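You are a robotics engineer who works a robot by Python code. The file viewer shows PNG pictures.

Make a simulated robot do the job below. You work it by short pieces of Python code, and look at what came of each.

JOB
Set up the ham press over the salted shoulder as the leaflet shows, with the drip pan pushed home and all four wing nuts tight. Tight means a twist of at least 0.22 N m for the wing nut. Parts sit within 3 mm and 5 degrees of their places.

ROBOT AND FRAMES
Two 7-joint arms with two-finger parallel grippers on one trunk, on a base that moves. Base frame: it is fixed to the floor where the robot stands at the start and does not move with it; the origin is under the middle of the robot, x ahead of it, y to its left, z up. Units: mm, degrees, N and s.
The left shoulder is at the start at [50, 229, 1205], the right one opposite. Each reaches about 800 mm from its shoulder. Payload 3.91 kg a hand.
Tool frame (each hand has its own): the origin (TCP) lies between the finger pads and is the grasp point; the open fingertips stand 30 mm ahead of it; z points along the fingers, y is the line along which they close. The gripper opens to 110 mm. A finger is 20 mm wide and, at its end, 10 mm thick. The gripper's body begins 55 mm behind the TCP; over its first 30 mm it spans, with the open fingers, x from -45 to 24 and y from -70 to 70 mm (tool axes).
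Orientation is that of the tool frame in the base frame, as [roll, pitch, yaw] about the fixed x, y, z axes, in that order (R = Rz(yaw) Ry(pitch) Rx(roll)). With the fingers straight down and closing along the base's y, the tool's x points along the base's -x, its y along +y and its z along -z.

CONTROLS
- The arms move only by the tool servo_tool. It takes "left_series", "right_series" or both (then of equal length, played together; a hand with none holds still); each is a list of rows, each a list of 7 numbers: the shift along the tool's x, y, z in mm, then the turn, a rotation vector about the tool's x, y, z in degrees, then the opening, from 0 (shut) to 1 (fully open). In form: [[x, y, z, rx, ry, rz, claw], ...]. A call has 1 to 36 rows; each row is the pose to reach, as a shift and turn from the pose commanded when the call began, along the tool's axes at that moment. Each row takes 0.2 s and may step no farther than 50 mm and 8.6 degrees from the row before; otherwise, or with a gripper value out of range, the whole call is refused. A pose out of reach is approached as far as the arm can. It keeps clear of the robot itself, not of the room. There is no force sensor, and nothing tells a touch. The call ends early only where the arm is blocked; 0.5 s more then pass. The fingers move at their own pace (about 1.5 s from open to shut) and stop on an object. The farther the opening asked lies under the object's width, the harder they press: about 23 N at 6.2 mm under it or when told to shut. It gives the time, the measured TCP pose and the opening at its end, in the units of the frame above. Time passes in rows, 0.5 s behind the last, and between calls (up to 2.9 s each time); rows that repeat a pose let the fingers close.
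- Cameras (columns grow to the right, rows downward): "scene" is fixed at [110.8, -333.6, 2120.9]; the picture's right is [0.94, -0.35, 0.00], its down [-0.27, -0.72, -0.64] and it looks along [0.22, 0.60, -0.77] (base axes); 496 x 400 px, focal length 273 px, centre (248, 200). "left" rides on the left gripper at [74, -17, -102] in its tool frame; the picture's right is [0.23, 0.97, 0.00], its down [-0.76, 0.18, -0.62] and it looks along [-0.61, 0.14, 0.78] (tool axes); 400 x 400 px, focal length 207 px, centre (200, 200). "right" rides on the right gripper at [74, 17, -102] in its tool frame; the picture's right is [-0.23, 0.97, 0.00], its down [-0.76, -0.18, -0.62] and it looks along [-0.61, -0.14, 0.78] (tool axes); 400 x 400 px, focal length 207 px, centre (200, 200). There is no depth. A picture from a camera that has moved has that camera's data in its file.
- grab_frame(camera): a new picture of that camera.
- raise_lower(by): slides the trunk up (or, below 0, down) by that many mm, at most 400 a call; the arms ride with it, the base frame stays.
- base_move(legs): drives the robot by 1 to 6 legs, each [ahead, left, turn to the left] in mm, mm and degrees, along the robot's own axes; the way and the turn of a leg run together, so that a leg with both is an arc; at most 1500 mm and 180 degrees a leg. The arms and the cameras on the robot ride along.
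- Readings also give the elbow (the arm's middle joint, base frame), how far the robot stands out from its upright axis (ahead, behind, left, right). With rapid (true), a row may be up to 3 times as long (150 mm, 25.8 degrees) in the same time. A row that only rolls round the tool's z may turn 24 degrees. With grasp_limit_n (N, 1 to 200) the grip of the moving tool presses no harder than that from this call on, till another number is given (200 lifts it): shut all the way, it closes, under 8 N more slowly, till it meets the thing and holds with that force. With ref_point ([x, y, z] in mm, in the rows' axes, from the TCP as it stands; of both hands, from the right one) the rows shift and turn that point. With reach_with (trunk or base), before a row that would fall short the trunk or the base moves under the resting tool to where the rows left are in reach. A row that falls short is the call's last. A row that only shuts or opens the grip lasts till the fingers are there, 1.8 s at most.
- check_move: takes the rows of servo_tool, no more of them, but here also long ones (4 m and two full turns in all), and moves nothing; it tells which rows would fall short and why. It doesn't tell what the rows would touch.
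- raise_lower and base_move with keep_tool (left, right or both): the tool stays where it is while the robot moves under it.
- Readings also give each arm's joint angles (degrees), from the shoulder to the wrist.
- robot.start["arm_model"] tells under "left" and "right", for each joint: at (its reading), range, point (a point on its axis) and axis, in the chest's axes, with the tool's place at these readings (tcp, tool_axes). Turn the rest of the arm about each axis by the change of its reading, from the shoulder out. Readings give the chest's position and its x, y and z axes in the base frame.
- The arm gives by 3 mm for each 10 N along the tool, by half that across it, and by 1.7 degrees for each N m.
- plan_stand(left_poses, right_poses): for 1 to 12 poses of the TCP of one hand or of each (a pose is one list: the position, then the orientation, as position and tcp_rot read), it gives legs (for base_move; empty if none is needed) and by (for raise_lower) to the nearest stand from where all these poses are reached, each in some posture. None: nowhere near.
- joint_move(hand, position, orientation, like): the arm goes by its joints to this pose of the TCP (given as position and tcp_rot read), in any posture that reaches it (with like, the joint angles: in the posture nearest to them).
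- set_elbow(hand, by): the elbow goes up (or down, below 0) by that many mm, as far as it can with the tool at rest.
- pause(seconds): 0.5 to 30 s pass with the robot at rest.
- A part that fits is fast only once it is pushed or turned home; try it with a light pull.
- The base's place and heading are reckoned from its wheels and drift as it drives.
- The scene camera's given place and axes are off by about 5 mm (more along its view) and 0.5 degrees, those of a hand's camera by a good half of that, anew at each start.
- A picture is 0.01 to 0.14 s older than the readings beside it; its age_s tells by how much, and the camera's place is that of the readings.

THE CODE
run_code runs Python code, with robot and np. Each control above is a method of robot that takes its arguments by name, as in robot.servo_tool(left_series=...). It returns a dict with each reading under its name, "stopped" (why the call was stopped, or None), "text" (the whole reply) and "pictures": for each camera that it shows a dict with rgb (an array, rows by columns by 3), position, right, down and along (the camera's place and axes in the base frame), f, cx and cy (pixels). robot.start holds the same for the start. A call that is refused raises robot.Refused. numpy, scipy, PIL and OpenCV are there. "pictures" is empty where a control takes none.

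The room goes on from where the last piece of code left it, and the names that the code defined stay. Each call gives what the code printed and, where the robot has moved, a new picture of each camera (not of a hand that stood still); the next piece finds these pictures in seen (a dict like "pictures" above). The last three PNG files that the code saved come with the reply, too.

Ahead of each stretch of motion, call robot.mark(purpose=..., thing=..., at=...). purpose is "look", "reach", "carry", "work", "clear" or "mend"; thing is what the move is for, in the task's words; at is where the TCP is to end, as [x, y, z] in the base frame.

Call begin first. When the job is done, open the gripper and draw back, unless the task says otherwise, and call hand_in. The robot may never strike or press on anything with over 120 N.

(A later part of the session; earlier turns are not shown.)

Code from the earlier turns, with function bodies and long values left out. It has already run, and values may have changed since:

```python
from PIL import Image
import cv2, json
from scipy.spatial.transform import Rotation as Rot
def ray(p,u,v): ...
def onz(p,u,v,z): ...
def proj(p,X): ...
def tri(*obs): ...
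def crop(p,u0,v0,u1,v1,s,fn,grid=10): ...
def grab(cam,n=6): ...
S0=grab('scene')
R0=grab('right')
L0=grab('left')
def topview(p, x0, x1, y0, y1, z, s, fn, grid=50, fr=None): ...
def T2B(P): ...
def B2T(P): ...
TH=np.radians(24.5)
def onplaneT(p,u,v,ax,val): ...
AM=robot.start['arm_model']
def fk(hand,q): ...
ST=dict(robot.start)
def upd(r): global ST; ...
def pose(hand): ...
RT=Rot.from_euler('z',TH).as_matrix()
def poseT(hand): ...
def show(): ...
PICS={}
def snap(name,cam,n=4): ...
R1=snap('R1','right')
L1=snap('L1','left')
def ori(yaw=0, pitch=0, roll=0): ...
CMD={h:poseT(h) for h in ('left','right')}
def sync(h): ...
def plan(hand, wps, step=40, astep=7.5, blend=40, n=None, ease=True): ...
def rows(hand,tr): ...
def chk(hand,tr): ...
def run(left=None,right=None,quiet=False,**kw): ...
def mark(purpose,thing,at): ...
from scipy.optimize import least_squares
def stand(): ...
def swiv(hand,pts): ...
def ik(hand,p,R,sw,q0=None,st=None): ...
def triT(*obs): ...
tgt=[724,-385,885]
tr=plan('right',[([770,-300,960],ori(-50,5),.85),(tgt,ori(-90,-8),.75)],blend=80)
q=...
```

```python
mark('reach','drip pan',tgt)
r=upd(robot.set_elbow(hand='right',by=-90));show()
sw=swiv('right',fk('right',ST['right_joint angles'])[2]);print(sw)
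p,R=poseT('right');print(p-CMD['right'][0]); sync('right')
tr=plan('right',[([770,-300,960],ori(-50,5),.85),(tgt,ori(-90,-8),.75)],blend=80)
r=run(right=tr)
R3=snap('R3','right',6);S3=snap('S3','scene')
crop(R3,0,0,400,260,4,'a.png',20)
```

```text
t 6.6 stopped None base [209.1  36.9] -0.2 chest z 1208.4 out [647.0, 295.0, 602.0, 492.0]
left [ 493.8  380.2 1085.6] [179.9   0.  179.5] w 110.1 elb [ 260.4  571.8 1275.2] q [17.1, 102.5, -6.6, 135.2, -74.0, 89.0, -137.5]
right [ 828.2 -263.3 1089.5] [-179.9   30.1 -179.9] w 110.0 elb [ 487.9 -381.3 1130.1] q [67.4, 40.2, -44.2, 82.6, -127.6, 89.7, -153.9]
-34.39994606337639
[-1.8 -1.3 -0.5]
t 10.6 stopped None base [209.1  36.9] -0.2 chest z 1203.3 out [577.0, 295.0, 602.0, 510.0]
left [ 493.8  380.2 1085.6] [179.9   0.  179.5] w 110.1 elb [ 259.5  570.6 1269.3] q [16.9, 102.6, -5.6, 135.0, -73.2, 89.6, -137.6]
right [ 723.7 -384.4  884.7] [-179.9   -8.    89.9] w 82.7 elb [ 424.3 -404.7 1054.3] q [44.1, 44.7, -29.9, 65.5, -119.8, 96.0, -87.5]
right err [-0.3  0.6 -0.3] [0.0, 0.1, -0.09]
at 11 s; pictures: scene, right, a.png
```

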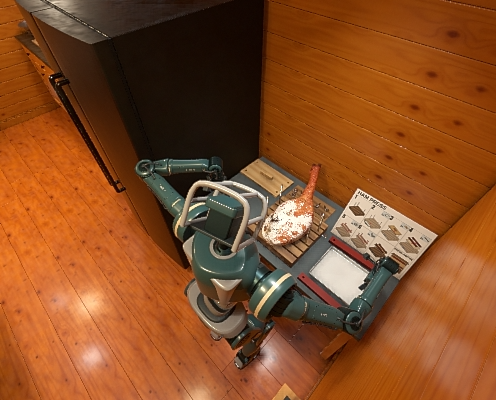

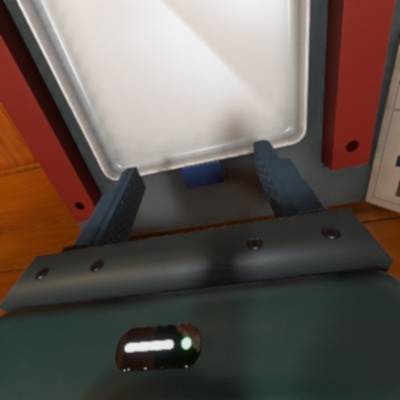

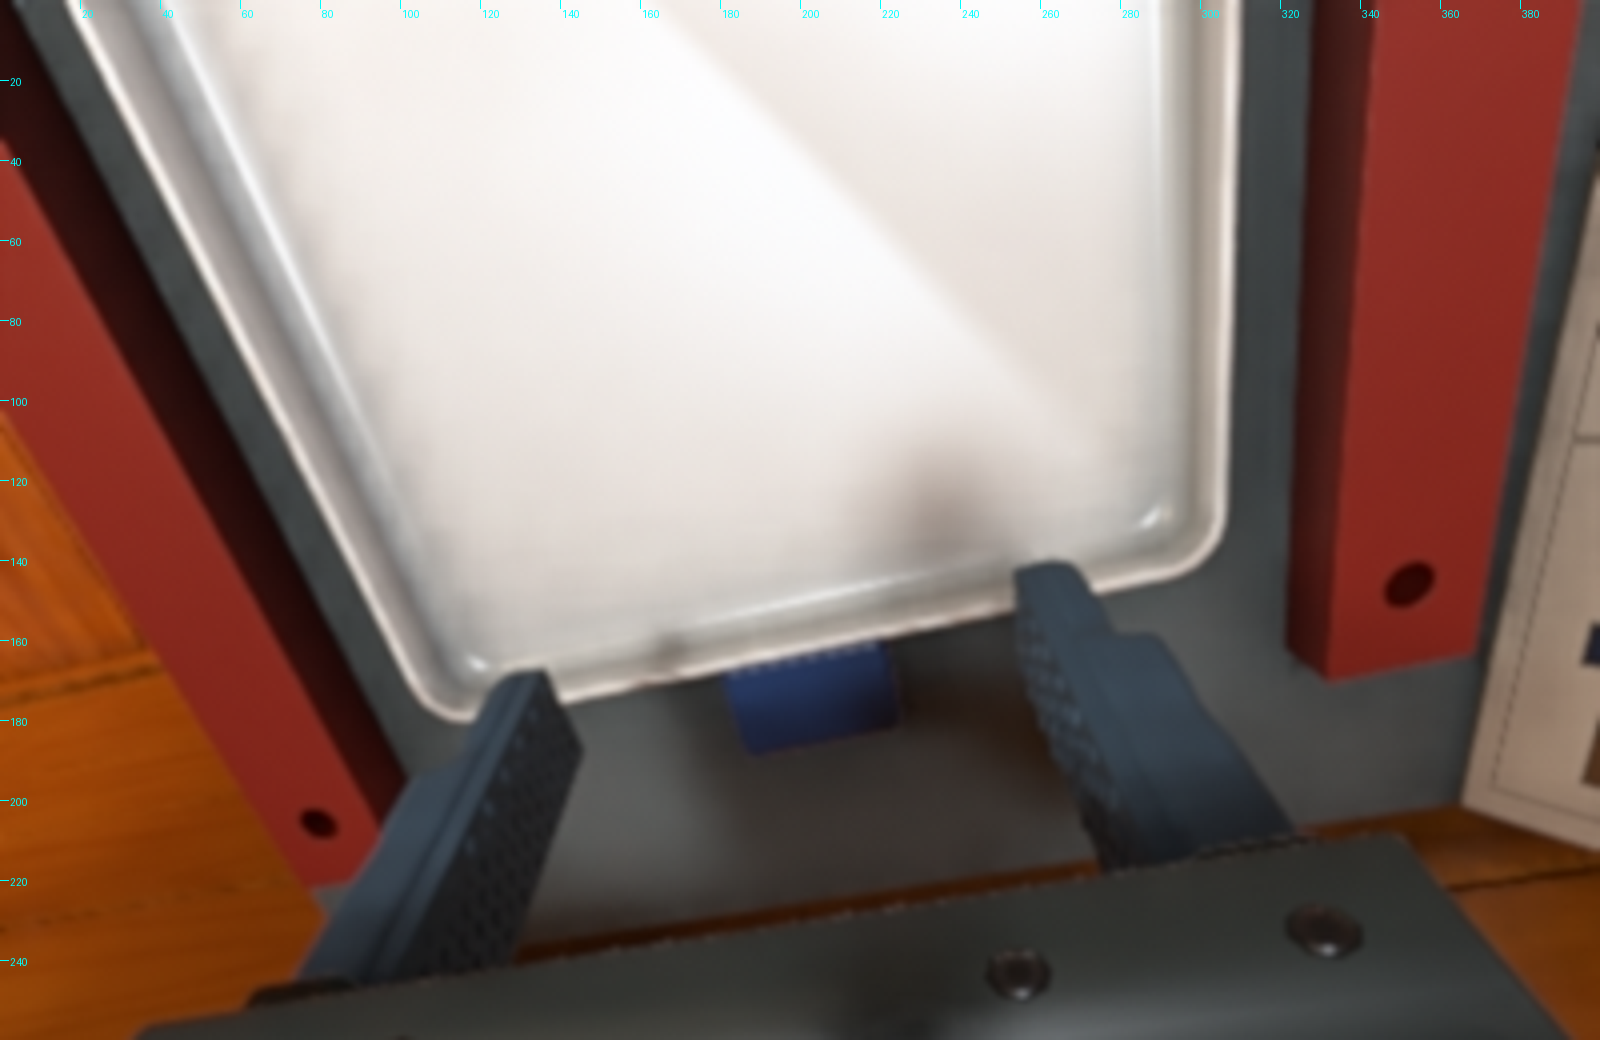

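```python
from PIL import ImageDraw
def sheet(items,fn,r=12,s=14,cols=4):
    # items: (picname,u,v[,label]) -> tiles centred there with ticks each 2 px
    n=len(items);rows_=(n+cols-1)//cols;W=2*r*s
    out=Image.new('RGB',(cols*(W+6),rows_*(W+6)))
    for i,it in enumerate(items):
        p=PICS[it[0]];u,v=it[1],it[2];u0=int(round(u))-r;v0=int(round(v))-r
        im=Image.fromarray(p['rgb']).crop((u0,v0,u0+2*r,v0+2*r))
        a=np.asarray(im).astype(float);lo,hi=np.percentile(a,0.5),np.percentile(a,99.7)
        im=Image.fromarray((np.clip((a-lo)/max(hi-lo,30),0,1)**.8*255).astype(np.uint8)).resize((W,W),Image.BICUBIC)
        d=ImageDraw.Draw(im)
        stp=4 if r<=16 else 10
        for k in range(1,2*r):
            if (u0+k)%stp==0: d.line([(k*s,0),(k*s,7)],fill=(0,255,255));d.text((k*s-8,8),str(u0+k),fill=(0,255,255))
            if (v0+k)%stp==0: d.line([(0,k*s),(7,k*s)],fill=(0,255,255));d.text((9,k*s-5),str(v0+k),fill=(0,255,255))
        a,b=(u-u0)*s,(v-v0)*s
        d.line([(a-6,b),(a+6,b)],fill=(0,255,0));d.line([(a,b-6),(a,b+6)],fill=(0,255,0))
        d.text((W/2-60,W-12),'%s %s %.1f %.1f'%(it[0],it[3] if len(it)>3 else '',u,v),fill=(255,255,0))
        out.paste(im,((i%cols)*(W+6),(i//cols)*(W+6)))
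    out.save(fn)
def blob(name,u,v,r=8,sign=-1,ch=0,frac=.5):
    a=PICS[name]['rgb'].astype(float);a=a[...,ch] if ch is not None else a.mean(2)
    k=6;u0=int(u)-r;v0=int(v)-r
    t=cv2.resize(a[v0:v0+2*r+1,u0:u0+2*r+1],None,fx=k,fy=k,interpolation=cv2.INTER_CUBIC)*sign
    cy,cx=int((v-v0)*k),int((u-u0)*k)
    pk=t[max(cy-2*k,0):cy+2*k,max(cx-2*k,0):cx+2*k].max();bg=np.median(t)
    m=(t>bg+(pk-bg)*frac).astype(np.uint8);n,lab,st,ce=cv2.connectedComponentsWithStats(m)
    j=min(range(1,n),key=lambda j:np.hypot(ce[j][0]-cx,ce[j][1]-cy))
    return (round(u0+(ce[j][0]+.5)/k,2),round(v0+(ce[j][1]+.5)/k,2))
OBS={}
def ob(pt,pic,u,v,s=.5): OBS[(pt,pic)]=(u,v,s)
for pt,pic,u,v,r_ in [('bNL','R0',244.5,179,4),('bNL','R1',94.6,119.6,5),('bNL','S0',303.4,277,3),('bNR','R0',161,226,3),('bNR','R3',79.6,206,7),('bNR','S0',351.6,318.6,3),('bFR','R2',77,32,8),('bFR','R3',352.5,146,10),('bFR','S0',382,272.3,3),('bFL','S0',334,240,3)]:
    c=blob(pic,u,v,r_);print(pt,pic,c);ob(pt,pic,*c,.3)
items=[('R2',55,24,'bFc1'),('R3',332,170,'bFc1'),('R2',73,49,'bFc2'),('R3',368.5,163,'bFc2'),('R2',55.5,14,'bFc1b'),('R3',321,161,'bFc1b'),('R2',50.3,63,'leaf'),('R3',365.3,201,'leaf'),
('R3',187,189,'tab1'),('R1',24,193,'tab1'),('R3',225,181,'tab2'),('R1',36,205,'tab2')]
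sheet(items,'a.png')
items=[('R1',275,138.5,'f++'),('R1',275,162,'f-+'),('R1',119,171,'f+-'),('R1',129,191,'f--'),('R3',253.5,143,'f++'),('R3',255,166,'f-+'),('R3',136,167.5,'f+-'),('R3',145.5,187.5,'f--'),
('L1',273,177,'f++'),('L1',263,196,'f-+'),('L1',122.5,146,'f+-'),('L1',123,167,'f--')]
sheet(items,'b.png')
```

```text
bNL R0 (np.float64(244.51), np.float64(179.19))
bNL R1 (np.float64(94.69), np.float64(119.65))
bNL S0 (np.float64(303.39), np.float64(277.19))
bNR R0 (np.float64(160.88), np.float64(226.39))
bNR R3 (np.float64(79.59), np.float64(205.92))
bNR S0 (np.float64(351.66), np.float64(318.89))
bFR R2 (np.float64(77.04), np.float64(32.39))
bFR R3 (np.float64(352.39), np.float64(146.23))
bFR S0 (np.float64(381.89), np.float64(272.39))
bFL S0 (np.float64(334.22), np.float64(240.04))
at 11 s; pictures: a.png, b.png
```

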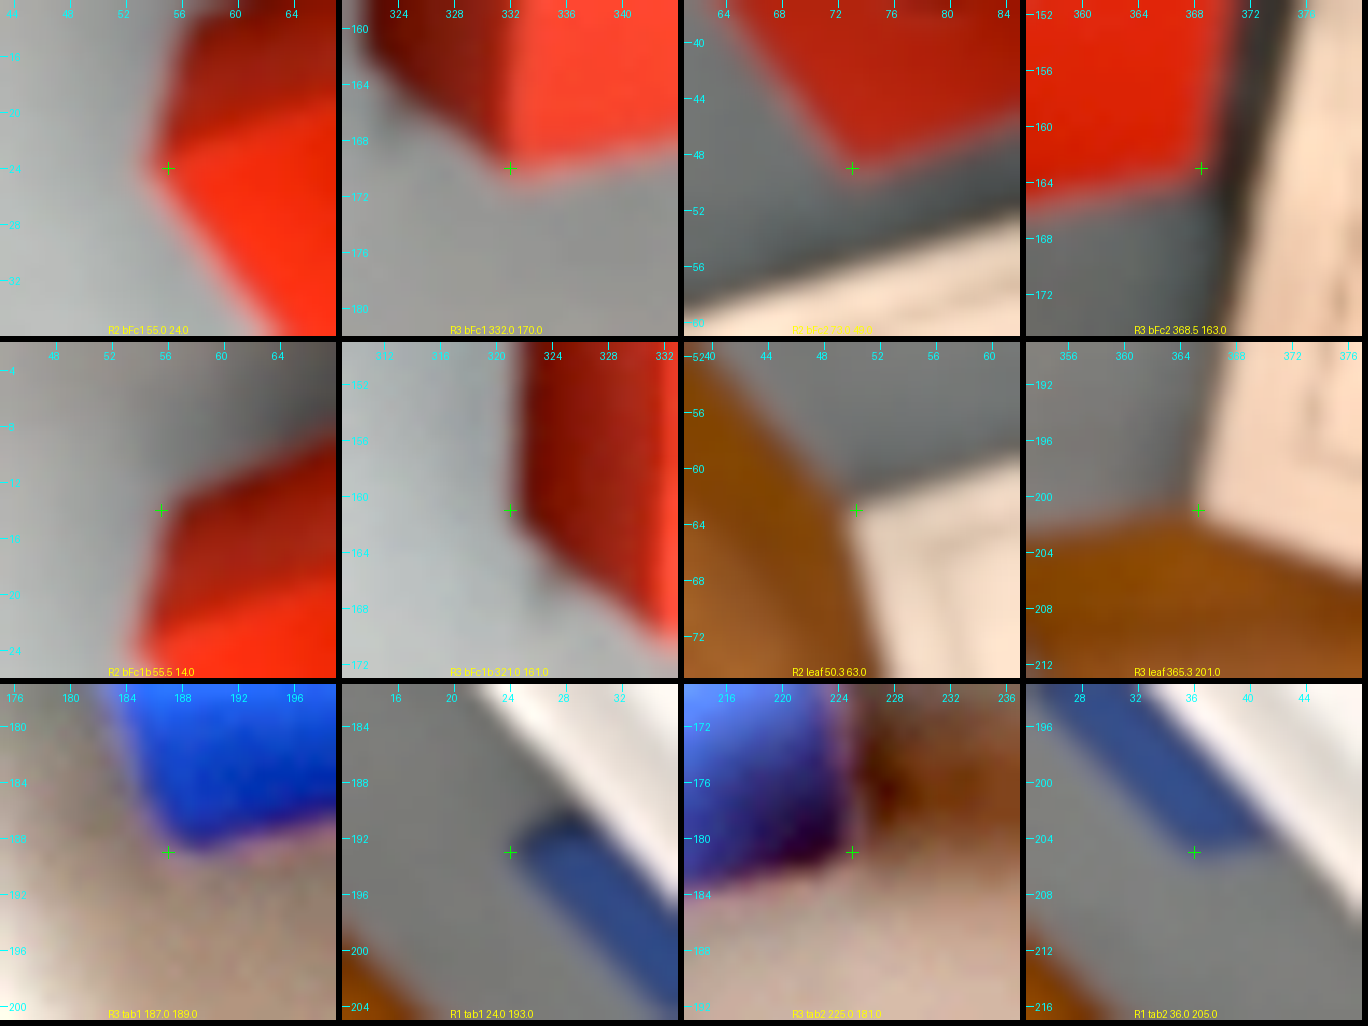

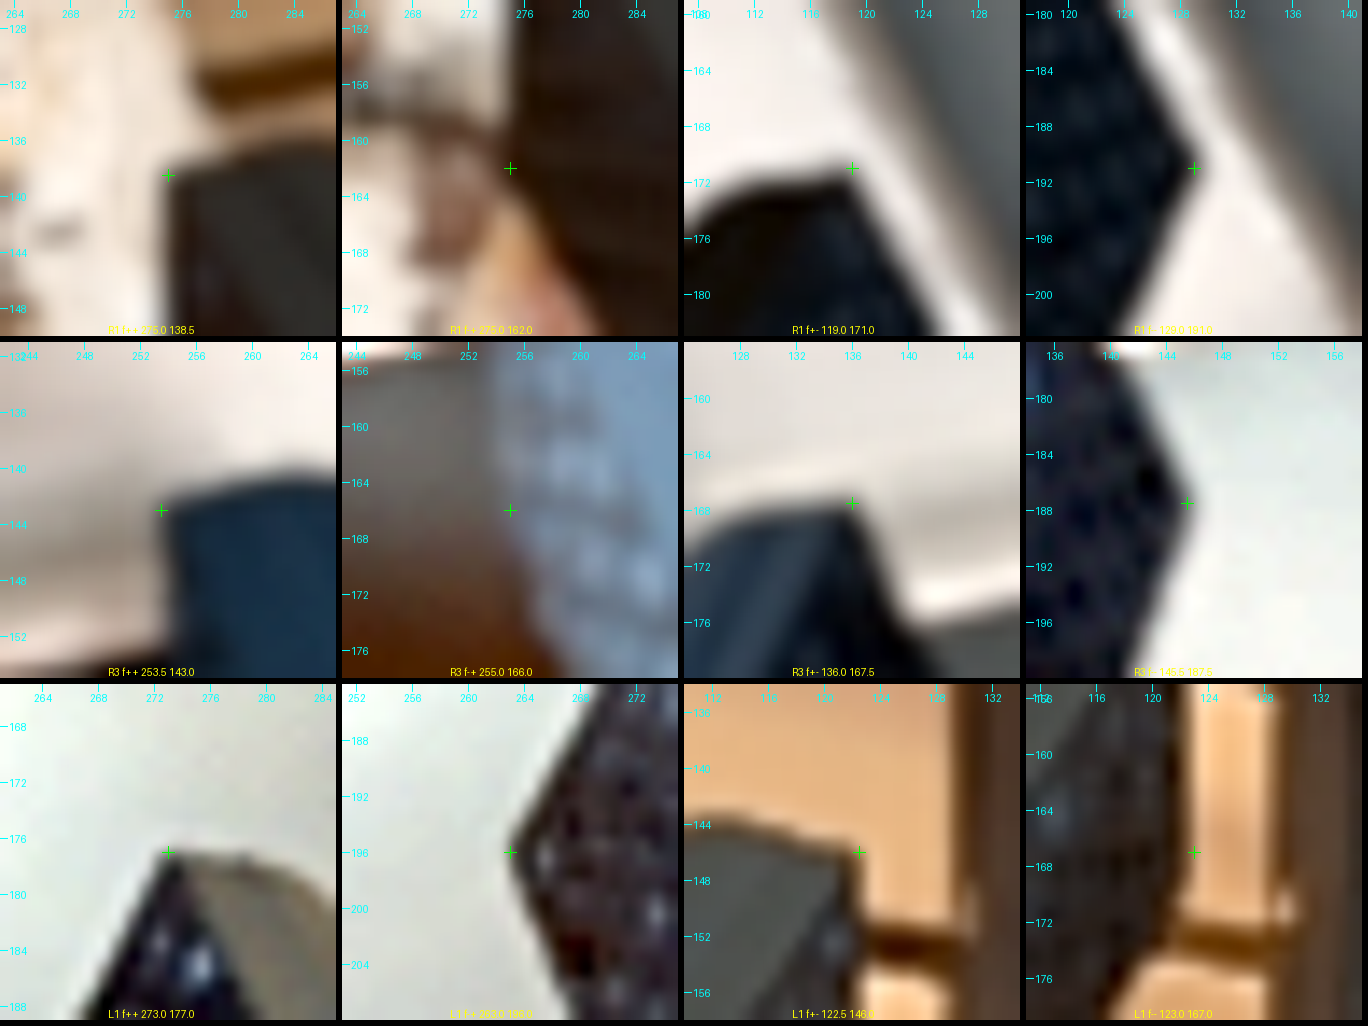

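```python
np.set_printoptions(precision=2,suppress=True,linewidth=170)
def camR(p):
    U,_,Vt=np.linalg.svd(np.array([p['right'],p['down'],p['along']]).T);return U@Vt
for k,p in PICS.items():
    if p['cam']!='scene': print(k,p['R'].T@(p['position']-p['tcp']),np.degrees(Rot.from_matrix(p['R'].T@camR(p)).as_rotvec()),p['f'])
```

```text
R0 [  72.5   17.  -102.3] [-27.36 -34.55  98.79] 207.0
L0 [  72.1  -17.7 -102.9] [-32.6  -25.86  73.83] 207.0
R1 [  75.36   15.2  -102.3 ] [-27.51 -34.57  98.77] 207.0
L1 [  72.41  -17.39 -102.43] [-32.39 -25.93  73.57] 207.0
R2 [  73.05   16.21 -102.48] [-27.5  -34.65  98.62] 207.0
R3 [  73.57   17.93 -102.79] [-27.4  -34.65  98.87] 207.0
at 11 s; pictures: none, as the robot has not moved
```

```python
from scipy.sparse import lil_matrix
MT={'right':np.array([73.6,17.1,-102.45]),'left':np.array([73.6,-17.1,-102.45])}
def _mr(s):
    t=-MT['right'].copy()
    return None
MR={h:Rot.from_matrix(np.array([p['R'].T@camR(p) for p in PICS.values() if p['cam']==h])).mean().as_matrix() for h in ('left','right')}
# mirror symmetry to average both hands
Sy=np.diag([1,-1,1.]);Sx=np.diag([-1,1,1.])
_m=Rot.from_matrix(np.array([MR['right'],MR['right'],Sy@MR['left']@Sx])).mean().as_matrix()
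MR={'right':_m,'left':Sy@_m@Sx};print(MR['right'].T)
for k,p in PICS.items(): p['st']=0 if k.endswith('0') else 1
CUR=1
def toolpose_pic(p):
    # average of TCP reading and camera's given place -> tool pose in table frame
    h=p['cam'];R1_=p['R'];R2_=camR(p)@MR[h].T
    R=Rot.from_matrix(np.array([R1_,R2_])).mean().as_matrix()
    t=.5*(p['tcp']+p['position']-R@MT[h])
    return RT.T@t,RT.T@R
FOBS=[]  # (pic,sx,sy,u,v)
FOBS+=[('R1',1,1,274.9,138.2),('R1',-1,1,274.7,162),('R1',1,-1,118.9,171),('R1',-1,-1,129.4,190.9),('R3',1,1,253.4,142.5),('R3',1,-1,136.2,167.2),('R3',-1,-1,146,187.7),('L1',1,1,272.7,176.8),('L1',-1,1,262.7,196.4),('L1',1,-1,122.7,146),('L1',-1,-1,122.6,169.5)]
for a in [('bFc1','R2',54.2,23.8),('bFc1','R3',332,170.4),('bFc2','R2',73,49.6),('bFc2','R3',368.3,163.2),('bFc1b','R2',56.6,13.2),('bFc1b','R3',321.2,161.6),('leaf','R2',49.8,62.8),('leaf','R3',364.9,201.3),
 ('tab1','R3',186.8,189.2),('tab1','R1',24,192.7),('tab2','R3',225,181.2),('tab2','R1',35.6,205.4),
 ('dFLt','R1',310.7,72.6),('dFLt','L0',250,177.7),('dFLt','L1',129.3,131.8),('dFRt','R1',128.1,118),('dFRt','L0',106.8,202),
 ('dFLb','R1',299,68.3),('dFLb','L0',245.7,165),('dFLb','L1',136.8,121.7),('dFRb','R1',136,109),('dFRb','L0',114.7,187.5)]: ob(*a)
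ob('dFLt','S0',247.2,226.6,.6);ob('dFLb','S0',247.2,231.3,.8);ob('leaf','S0',399.6,279.8,.6)
ob('sFR','R1',150.3,230.5,.7);ob('sFR','S0',309.7,226,1.5)
PT={};CAL={};CONS=[]
def ba(verbose=True):
    cnt={}
    for (pt,pic) in OBS: cnt[pt]=cnt.get(pt,0)+1
    pts=[k for k,c in cnt.items() if c>=2]
    obs=[(pt,pic,*v) for (pt,pic),v in OBS.items() if pt in pts]
    pics=sorted({o[1] for o in obs if PICS[o[1]]['cam']!='scene'})
    sts=sorted({p['st'] for p in PICS.values() if p['cam']!='scene'}|{CUR})
    ix={};n=0
    def add(k,m):
        nonlocal n; ix[k]=slice(n,n+m);n+=m
    for c in ('left','right','scene'): add(c,6)
    add('fing',3)
    for s in sts: add(('st',s),3)
    for p in pics: add(('pic',p),6)
    for p in pts: add(('pt',p),3)
    x0=np.zeros(n)
    for k in ix:
        if k in CAL: x0[ix[k]]=CAL[k]
    for p in pts: x0[ix[('pt',p)]]=PT[p] if p in PT else triT(*[(PICS[o[1]],o[2],o[3]) for o in obs if o[0]==p])[0]
    def f(x):
        C={k:x[s] for k,s in ix.items()}
        cams={p:campose(p,C) for p in {o[1] for o in obs}}
        r=[]
        for pt,pic,u,v,s in obs:
            t,R,fl,cx,cy=cams[pic];d=R.T@(C[('pt',pt)]-t)
            r+= [(cx+fl*d[0]/d[2]-u)/s,(cy+fl*d[1]/d[2]-v)/s]
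        hw,dy,dz=C['fing']
        for pic,sx,sy,u,v in FOBS:
            p=PICS[pic];t,R=mount(p['cam'],C);d=R.T@(np.array([sx*(9+hw),sy*(p['w']/2+dy),30+dz])-t)
            r+=[(200+207*d[0]/d[2]-u)/.5,(200+207*d[1]/d[2]-v)/.5]
        for c in CONS: r+=list(np.atleast_1d(c(lambda k:C[('pt',k)])))
        for h in ('left','right'): r+=list(C[h]/[3,3,3,.3,.3,.3])
        r+=list(C['scene']/[7,7,12,.6,.6,.6]);r+=list(C['fing']/[1,.7,.7])
        for p in pics: r+=list(C[('pic',p)]/[.6,.6,.6,.08,.08,.08])
        r+=list(C[('st',CUR)]/.001)
        for s0,s1 in zip(sts[:-1],sts[1:]): r+=list((C[('st',s1)]-C[('st',s0)])/[6,6,.6])
        return np.array(r)
    s=least_squares(f,x0,loss='soft_l1',f_scale=2,max_nfev=30)
    for k,sl in ix.items():
        if k[0]=='pt': PT[k[1]]=s.x[sl]
        else: CAL[k]=s.x[sl]
    cov=np.linalg.pinv(s.jac.T@s.jac);sd=np.sqrt(np.diag(cov))
    global SD; SD={k:sd[sl] for k,sl in ix.items()}
    if verbose:
        for k in ['left','right','scene','fing']+[('st',s_) for s_ in sts]: print(k,CAL[k],'+-',SD[k])
    res=s.fun[:2*len(obs)].reshape(-1,2)
    print('rms',np.sqrt((res**2).mean()),'bad',[(o[0],o[1],(e*o[4]).round(1).tolist()) for o,e in zip(obs,res) if np.abs(e).max()>2.2])
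def rv(d): return Rot.from_rotvec(np.radians(d)).as_matrix()
def mount(h,C=None):
    C=CAL if C is None else C; c=C.get(h,np.zeros(6))
    return MT[h]+c[:3],rv(c[3:])@MR[h]
def toolpose(name,C=None):
    C=CAL if C is None else C;p=PICS[name]
    if 'tp' not in p: p['tp']=toolpose_pic(p)
    t,R=p['tp'];e=C.get(('pic',name),np.zeros(6));t=t+e[:3];R=rv(e[3:])@R
    s=C.get(('st',p['st']),np.zeros(3));Rz=rv([0,0,s[2]]);c=np.array([750,100,0.])
    return Rz@(t-c)+c+[s[0],s[1],0],Rz@R
def campose(name,C=None):
    C=CAL if C is None else C;p=PICS[name]
    if p['cam']=='scene':
        c=C.get('scene',np.zeros(6));R=RT.T@camR(p)
        return RT.T@p['position']+R@c[:3],R@rv(c[3:]),p['f'],p['cx'],p['cy']
    t,R=toolpose(name,C);mt,mr=mount(p['cam'],C)
    return t+R@mt,R@mr,p['f'],p['cx'],p['cy']
def cam(name):
    t,R,f,cx,cy=campose(name)
    return dict(rgb=PICS[name]['rgb'],position=t,right=R[:,0],down=R[:,1],along=R[:,2],f=f,cx=cx,cy=cy)
def pts(*ks):
    for k in (ks or PT): print(k,PT[k],'+-',SD[('pt',k)])
ba();pts()
```

```text
[[-0.23  0.97 -0.  ]
 [-0.76 -0.18 -0.62]
 [-0.61 -0.14  0.78]]
left [ 5.34 -0.37 -1.54 -0.06  0.15  0.14] +- [0.9  0.72 1.07 0.22 0.24 0.17]
right [-2.03  3.19  0.95  0.17  0.06 -0.06] +- [0.83 0.42 0.99 0.12 0.18 0.1 ]
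scene [-0.78  2.41  0.21 -0.24  0.26  0.88] +- [6.01 6.49 5.93 0.25 0.24 0.24]
fing [ 0.23  0.53 -0.08] +- [0.15 0.38 0.67]
('st', 0) [ 0.35 -2.14 -0.24] +- [1.52 1.3  0.27]
('st', 1) [0. 0. 0.] +- [0. 0. 0.]
rms 0.25365705328635835 bad []
bNL [ 568.09 -142.96  783.69] +- [1.19 1.43 2.82]
bNR [ 560.59 -426.46  783.81] +- [1.47 1.14 2.26]
bFR [ 871.92 -418.4   785.57] +- [2.94 2.56 5.62]
bFc1 [ 857.12 -443.34  780.88] +- [4.17 4.86 8.97]
bFc2 [ 891.5  -441.85  783.37] +- [3.85 3.5  6.44]
bFc1b [ 855.33 -440.99  759.68] +- [ 4.57  5.33 10.72]
leaf [ 908.81 -504.32  764.85] +- [3.37 3.92 5.55]
tab1 [ 695.98 -434.64  777.  ] +- [0.99 1.65 3.34]
tab2 [ 741.81 -433.94  777.45] +- [0.86 1.92 3.9 ]
dFLt [577.01 267.72 816.28] +- [1.39 1.09 2.94]
dFRt [573.38 -59.88 819.45] +- [1.85 2.7  5.42]
dFLb [576.73 268.3  761.71] +- [1.54 1.23 3.57]
dFRb [572.48 -58.69 763.21] +- [2.   2.83 6.35]
sFR [709.03 -36.34 987.41] +- [7.98 4.87 8.4 ]
at 11 s; pictures: none, as the robot has not moved
```

```python
TZ=762
topview(cam('R3'),540,920,-520,-230,781,3.5,'a.png',grid=20)
topview(cam('R1'),540,920,-520,-100,781,3,'b.png',grid=20)
topview(cam('S0'),540,920,-520,-100,781,3,'c.png',grid=20);
```

```text
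at 11 s; pictures: a.png, b.png, c.png
```

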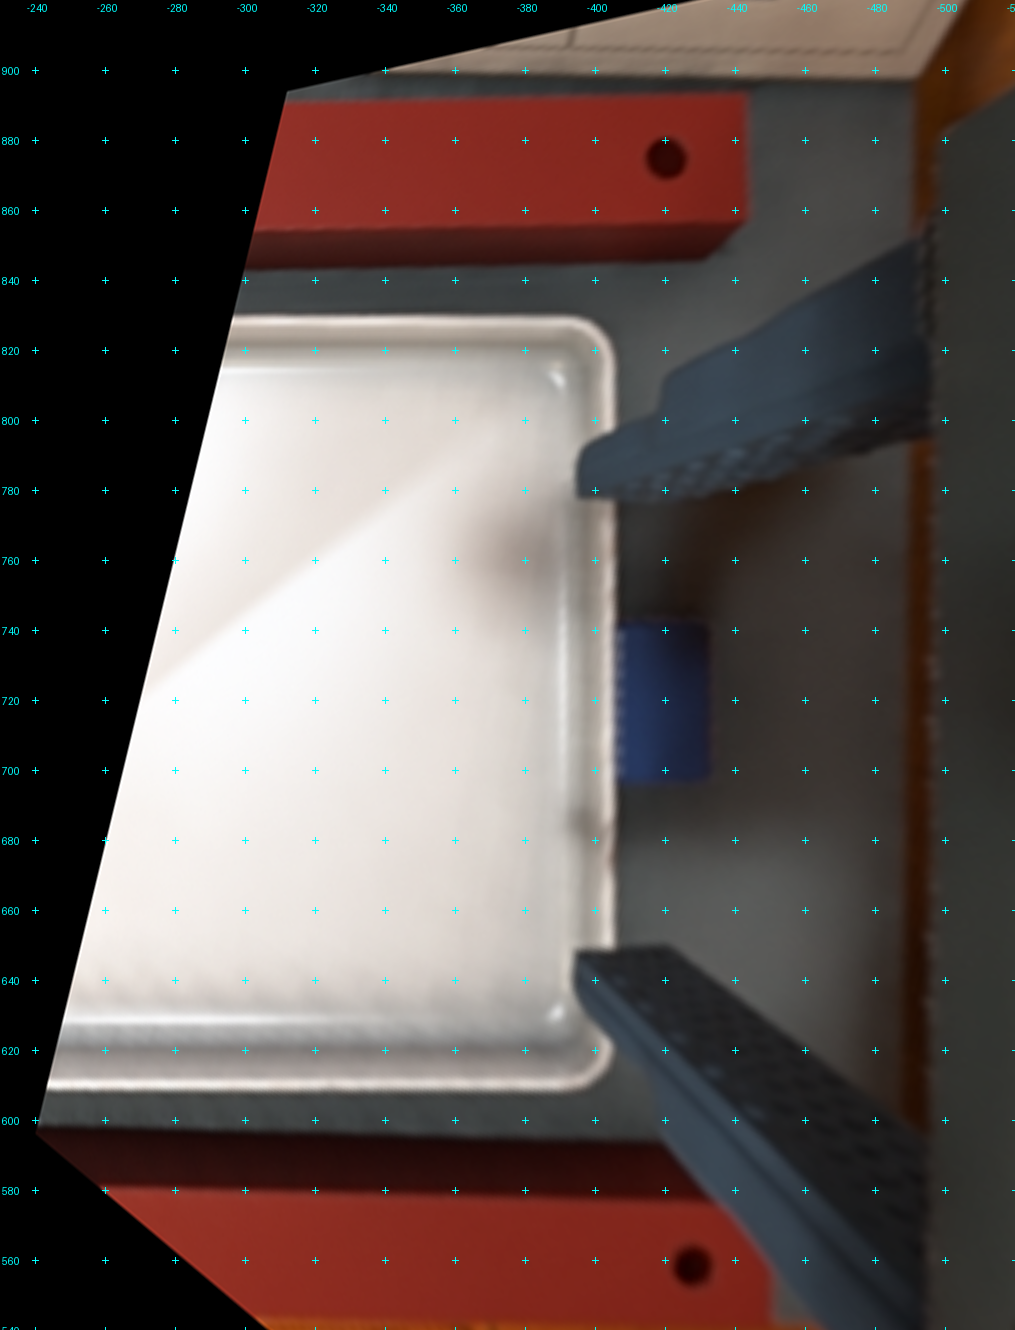

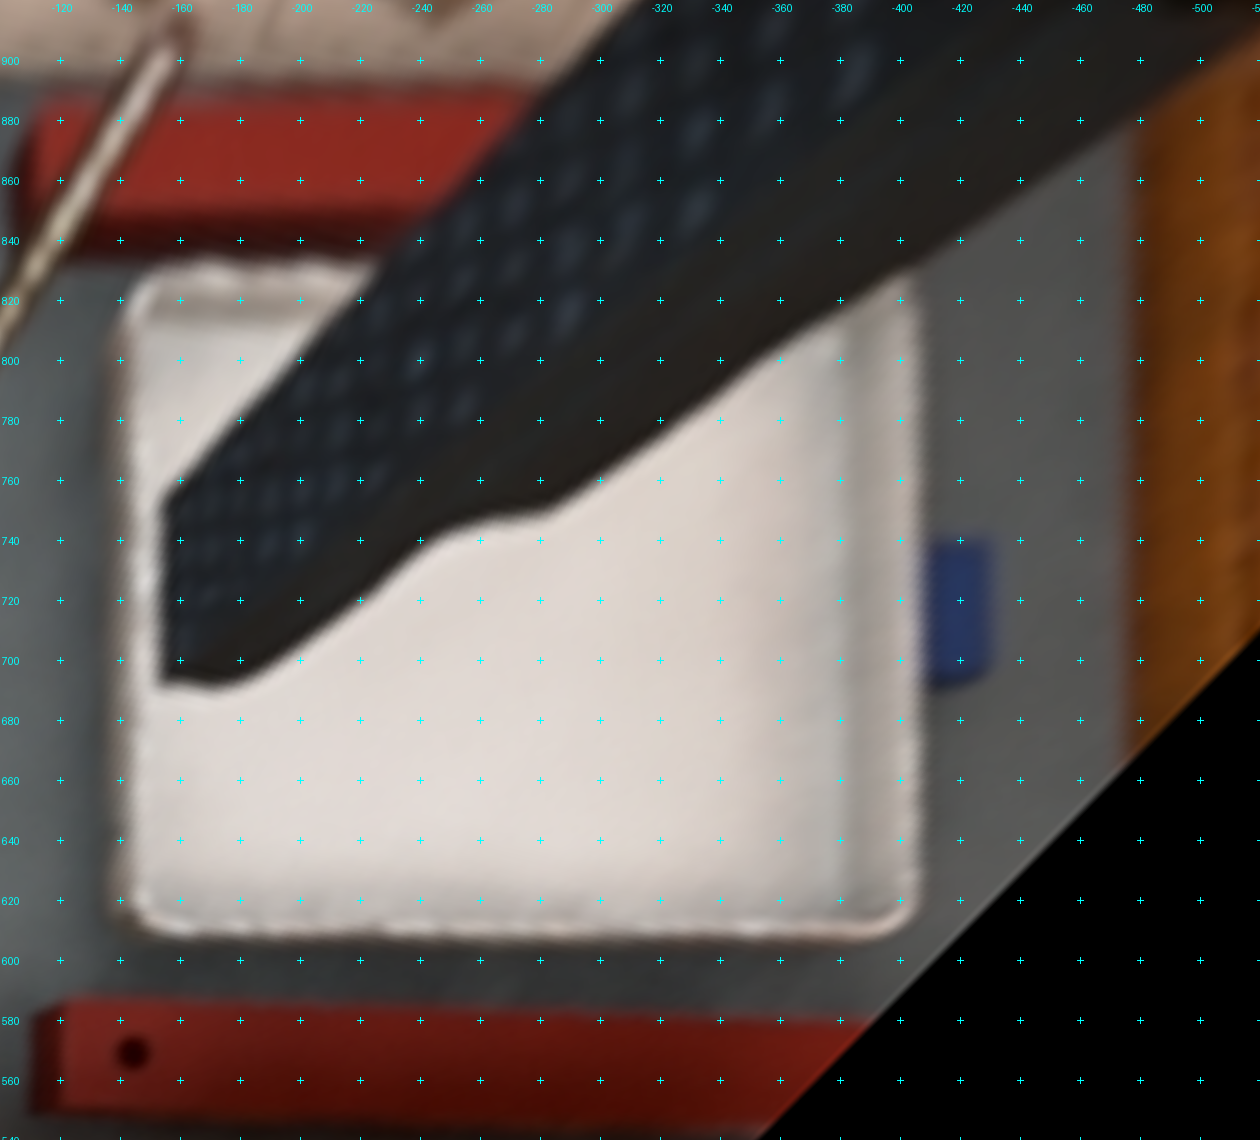

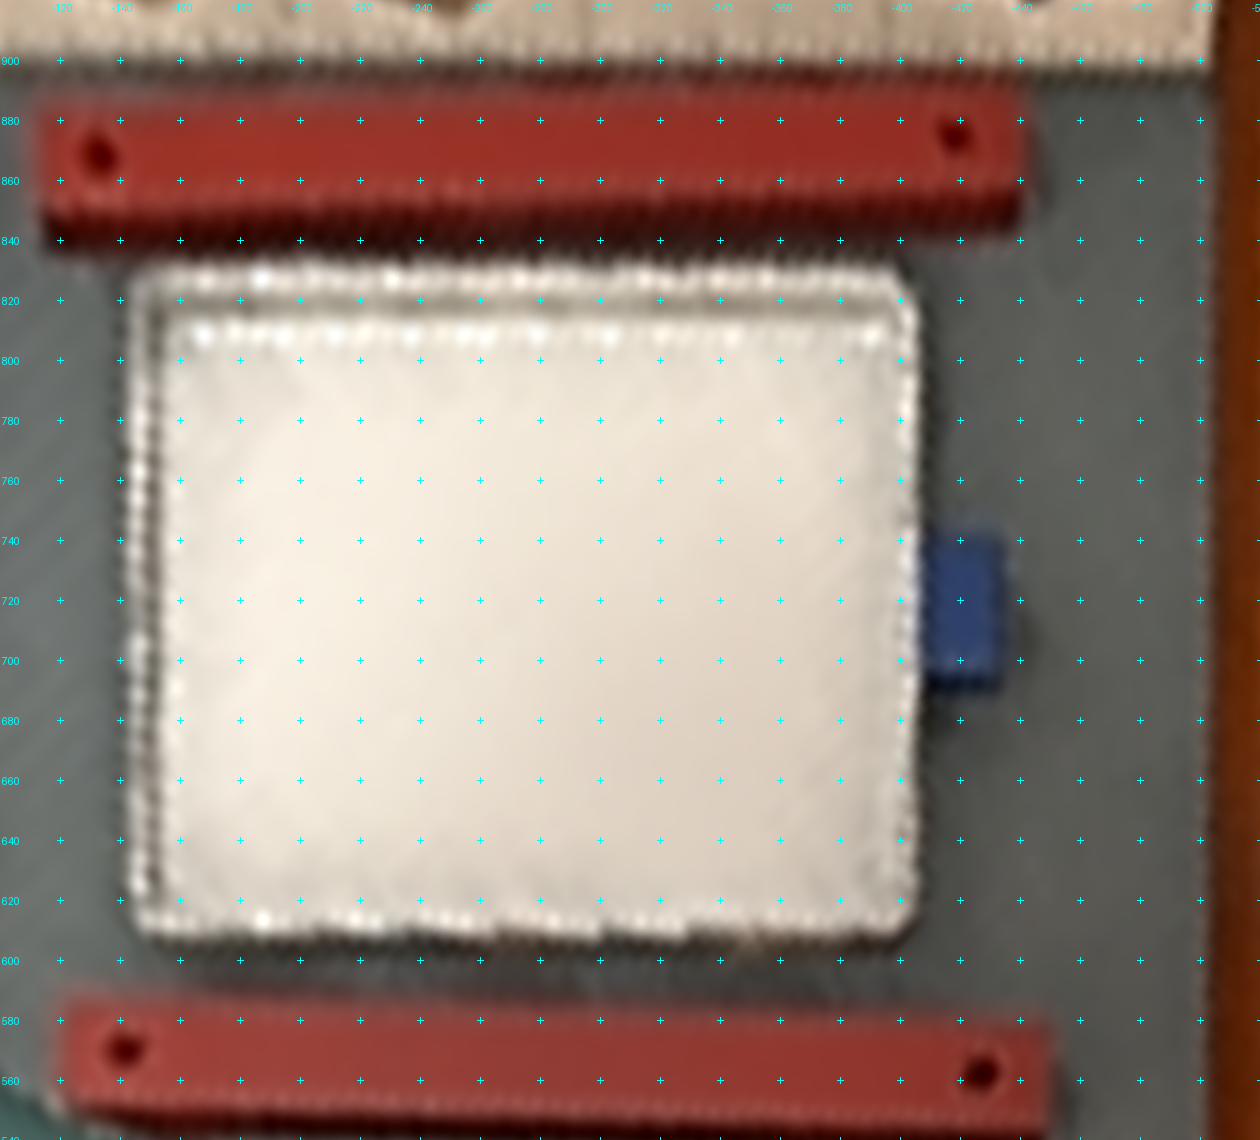

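```python
def snap(name,camn,n=4):
    p=grab(camn,n); p['cam']=camn;p['st']=CUR
    if camn!='scene':
        p['tcp'],p['R']=pose(camn); p['w']=ST[camn+'_grip_width']
    p['base']=list(ST['robot x, y, heading'])
    PICS[name]=p; return p
def onT(name,u,v,z): return onz(cam(name),u,v,z)
print([onT('R1',*uv,0) for uv in [(50,3),(88,82)]],[onT('S0',*uv,0) for uv in [(308,399),(332,365)]],[onT('R0',*uv,0) for uv in [(170,138),(120,85)]])
mark('reach','drip pan',[719,-420,795])
tr=plan('right',[([719,-419,845],ori(-90,-2),.66),([719,-420,812],ori(-90,0),.62)],step=25,blend=15)
r=run(right=tr)
R4=snap('R4','right',6)
crop(R4,0,0,400,260,4,'a.png',20)
print(proj(cam('R4'),[PT[k] for k in ('tab1','tab2','bNR','bFR','bFc1','bFc1b')]))
```

```text
[array([ 231.8 , -503.27,    0.  ]), array([ 536.09, -512.04,    0.  ])] [array([ 299.13, -527.84,    0.  ]), array([ 561.24, -532.54,    0.  ])] [array([ 551.85, -505.08,    0.  ]), array([ 181.74, -515.84,    0.  ])]
t 12.4 stopped None base [209.13  36.9 ] -0.2 chest z 1204.9 out [572.0, 295.0, 602.0, 506.0]
left [ 493.81  380.15 1085.6 ] [179.9   0.  179.5] w 110.1 elb [ 261.    571.74 1272.  ] q [17.0, 102.6, -5.9, 135.1, -73.5, 89.4, -137.5]
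right [ 719.54 -419.46  810.8 ] [-179.8   -0.1   89.8] w 68.0 elb [ 423.61 -389.76 1039.1 ] q [41.2, 42.1, -33.0, 56.5, -128.3, 85.8, -92.1]
right err [ 0.54  0.54 -1.2 ] [0.1, 0.2, -0.2]
[[172.08 186.55]
 [229.07 175.05]
 [ 15.69 212.9 ]
 [445.16 117.98]
 [396.91 156.93]
 [375.03 141.99]]
at 12 s; pictures: scene, right, a.png
```

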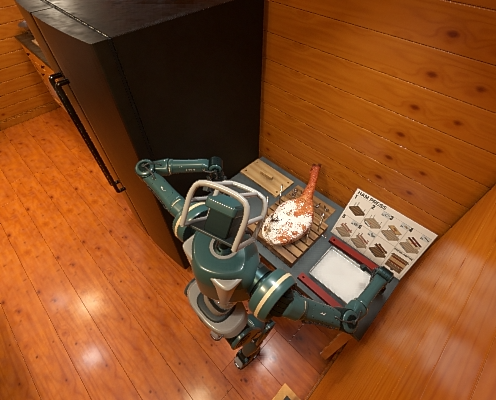

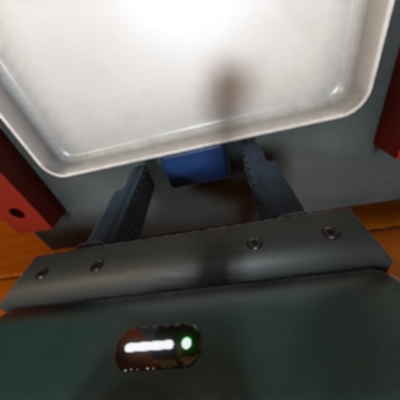

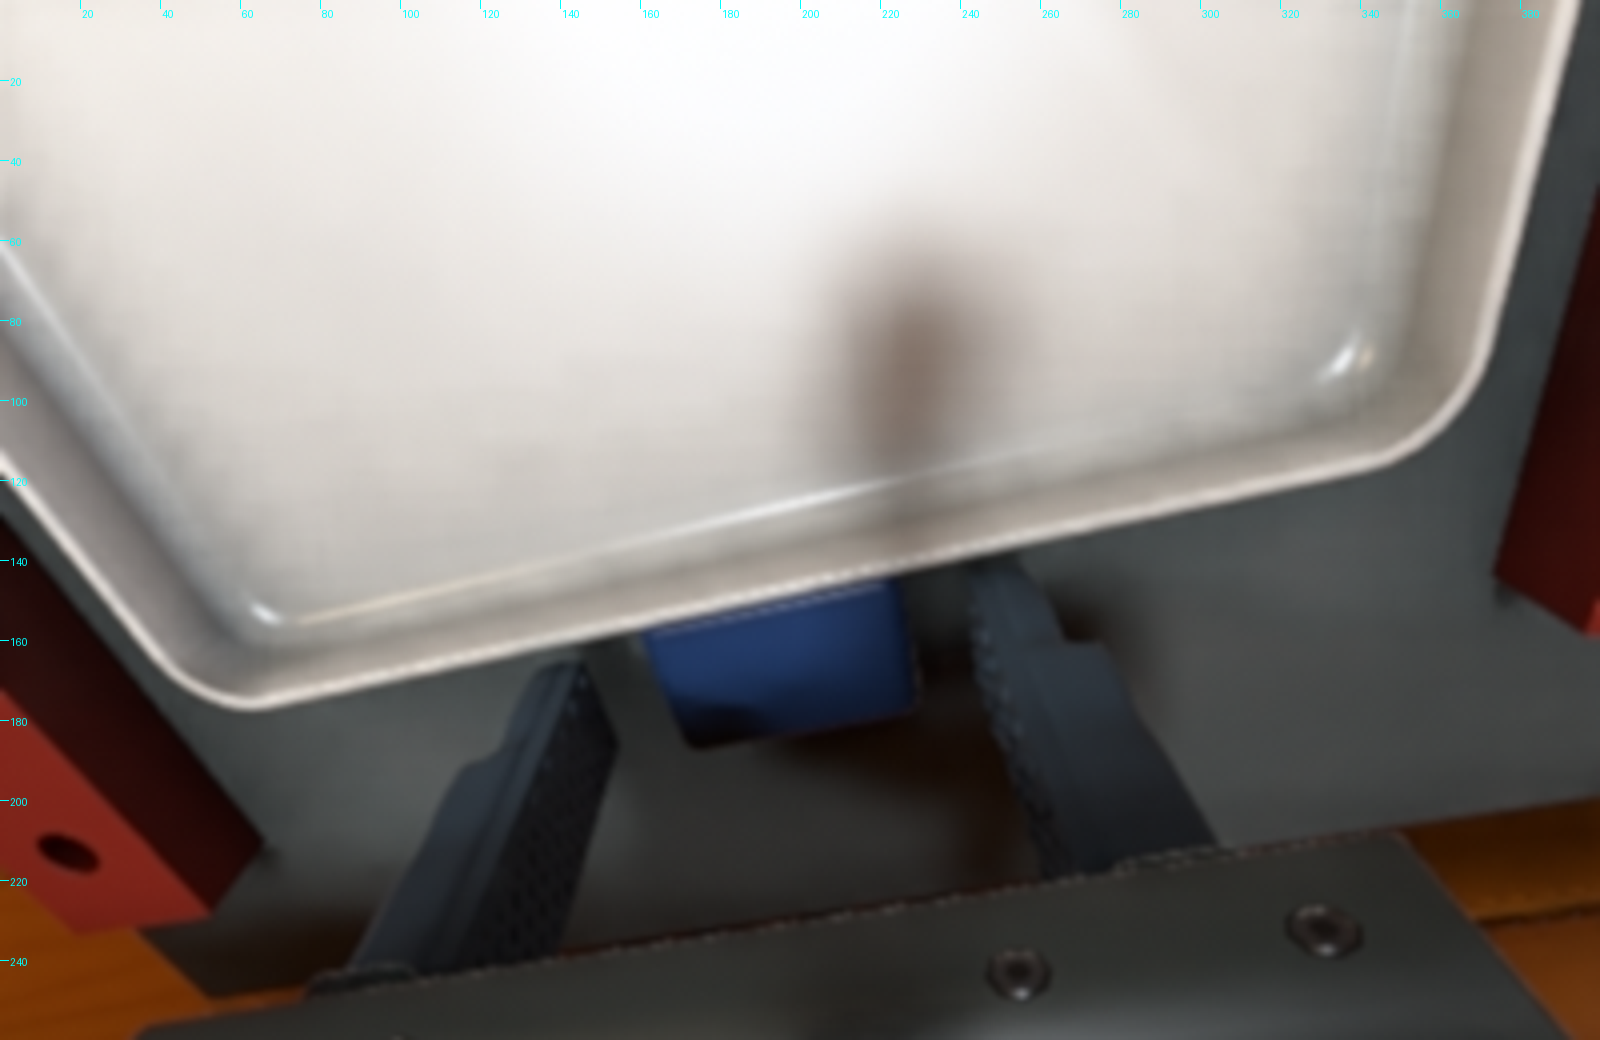

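```python
ob('bNR','R4',*blob('R4',17,213,12),.3)
ob('tab1','R4',171.7,187.8);ob('tab2','R4',229.5,176.3);ob('bFc1b','R4',373.3,144)
ob('bNc1b','R4',66,211);ob('bNc1b','R3',102,194,1)
ob('tblFR','R4',52.5,249.5);ob('tblFR','R0',135.7,223.7);ob('tblFR','S0',359.6,340.5)
CONS[:]=[lambda P:[(P(k)[2]-P('bFc1b')[2])/.7 for k in ('bNc1b','tblFR','dFLb','dFRb')],
 lambda P:[(P(k)[2]-P('bNR')[2])/.3 for k in ('bNL','bFR','bFc1','bFc2')],lambda P:[(P('dFLt')[2]-P('dFRt')[2])/.3,(P('tab1')[2]-P('tab2')[2])/.3]]
ba();pts()
sheet([('R4',171.7,187.8),('R4',229.5,176.3),('R4',373.3,144),('R4',66,211),('R3',102,194),('R4',52.5,249.5),('R0',135.7,223.7),('S0',359.6,340.5)],'a.png')
```

```text
left [ 5.08 -0.71 -1.81 -0.17  0.27  0.1 ] +- [0.82 0.66 0.97 0.19 0.21 0.16]
right [-1.74  3.36  0.78  0.24 -0.02 -0.08] +- [0.74 0.36 0.85 0.1  0.16 0.1 ]
scene [-0.65  1.97  1.1  -0.29  0.28  0.84] +- [5.87 6.36 5.41 0.25 0.22 0.2 ]
fing [ 0.25  0.59 -0.16] +- [0.14 0.33 0.67]
('st', 0) [-0.26 -2.69 -0.3 ] +- [1.38 1.25 0.2 ]
('st', 1) [0. 0. 0.] +- [0. 0. 0.]
rms 1.6524703873643327 bad [('bNc1b', 'R3', [5.7, 14.2])]
bNL [ 568.23 -143.62  783.88] +- [0.9  0.92 1.61]
bNR [ 560.34 -427.14  783.9 ] +- [1.22 0.85 1.58]
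bFR [ 872.99 -419.71  783.93] +- [0.91 0.89 1.61]
bFc1 [ 855.94 -442.36  783.89] +- [0.91 1.05 1.61]
bFc2 [ 891.41 -442.2   783.9 ] +- [1.06 1.06 1.61]
bFc1b [ 856.59 -443.31  757.1 ] +- [0.99 1.04 1.81]
leaf [ 909.14 -505.13  764.83] +- [2.46 2.86 3.95]
tab1 [ 695.99 -434.33  778.99] +- [0.8  1.37 2.42]
tab2 [ 741.95 -433.9   778.99] +- [0.55 1.39 2.43]
dFLt [577.51 268.1  814.16] +- [1.17 1.   2.3 ]
dFRt [574.89 -62.74 814.16] +- [1.23 1.45 2.31]
dFLb [577.77 268.97 757.29] +- [1.22 1.09 1.89]
dFRb [574.04 -61.57 757.11] +- [1.23 1.29 1.94]
sFR [709.55 -36.9  987.38] +- [7.88 4.81 8.25]
bNc1b [ 574.51 -451.57  757.06] +- [1.7  1.32 1.94]
tblFR [ 519.32 -503.62  756.91] +- [1.56 1.32 1.77]
at 12 s; pictures: a.png
```

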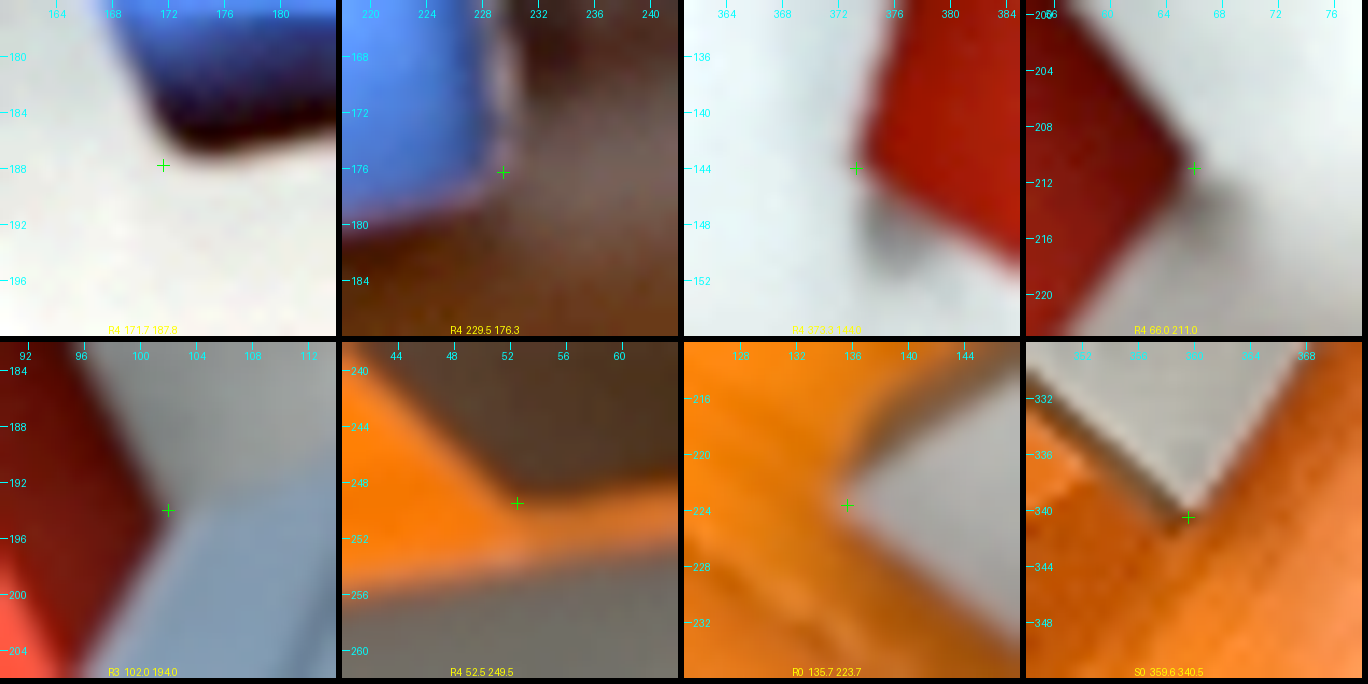

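```python
del OBS[('bNc1b','R3')]
CONS[0]=lambda P:[(P(k)[2]-P('bFc1b')[2])/.7 for k in ('tblFR','dFLb','dFRb')]
ba(False);pts('bFc1b','bNR','tab1','tab2','dFLt')
def hold(hand,g,n=1): return [(CMD[hand][0],CMD[hand][1],g)]*n
tr=plan('right',[([718.7,-420,794],ori(-89.8,0),.52)],step=10,ease=False)
r=run(right=tr+[(tr[-1][0],tr[-1][1],0.)]+[(tr[-1][0],tr[-1][1],0.)])
R5=snap('R5','right',4)
mark('carry','drip pan',[700,-400,845])
r=run(right=plan('right',[([718.7,-419,842],None)],n=6))
R6=snap('R6','right',4)
Image.fromarray(np.hstack([R5['rgb'],R6['rgb']])[:260]).resize((1600,520),Image.BICUBIC).save('a.png')
```

```text
rms 0.36298330419767705 bad []
bFc1b [ 856.53 -443.28  757.16] +- [0.99 1.04 1.81]
bNR [ 560.28 -427.21  783.83] +- [1.22 0.84 1.58]
tab1 [ 696.03 -434.27  779.11] +- [0.79 1.36 2.41]
tab2 [ 741.96 -433.84  779.11] +- [0.55 1.38 2.42]
dFLt [577.51 268.08 814.17] +- [1.17 1.   2.29]
t 14.1 stopped None base [209.13  36.9 ] -0.2 chest z 1204.9 out [572.0, 295.0, 602.0, 502.0]
left [ 493.85  380.24 1085.6 ] [179.9   0.  179.5] w 110.1 elb [ 261.    571.74 1272.  ] q [17.0, 102.6, -5.9, 135.1, -73.5, 89.4, -137.5]
right [ 718.47 -418.42  794.2 ] [-179.7   -0.1   90.3] w 47.8 elb [ 424.51 -387.54 1033.5 ] q [40.9, 40.9, -33.8, 53.6, -128.5, 83.3, -93.6]
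right err [-0.23  1.58  0.2 ] [0.1, 0.3, 0.1]
t 16.2 stopped None base [209.13  36.9 ] -0.2 chest z 1204.9 out [571.0, 295.0, 602.0, 512.0]
left [ 493.99  380.07 1085.7 ] [179.9   0.  179.5] w 110.1 elb [ 261.    571.74 1272.  ] q [17.0, 102.6, -5.9, 135.1, -73.5, 89.4, -137.5]
right [ 718.9  -419.17  841.9 ] [-179.9   -0.2   89.8] w 47.8 elb [ 420.42 -403.03 1047.2 ] q [41.9, 44.8, -33.0, 61.6, -126.3, 89.5, -90.0]
right err [ 0.2  -0.17 -0.1 ] [0.2, 0.1, -0.4]
at 16 s; pictures: scene, right, a.png
```

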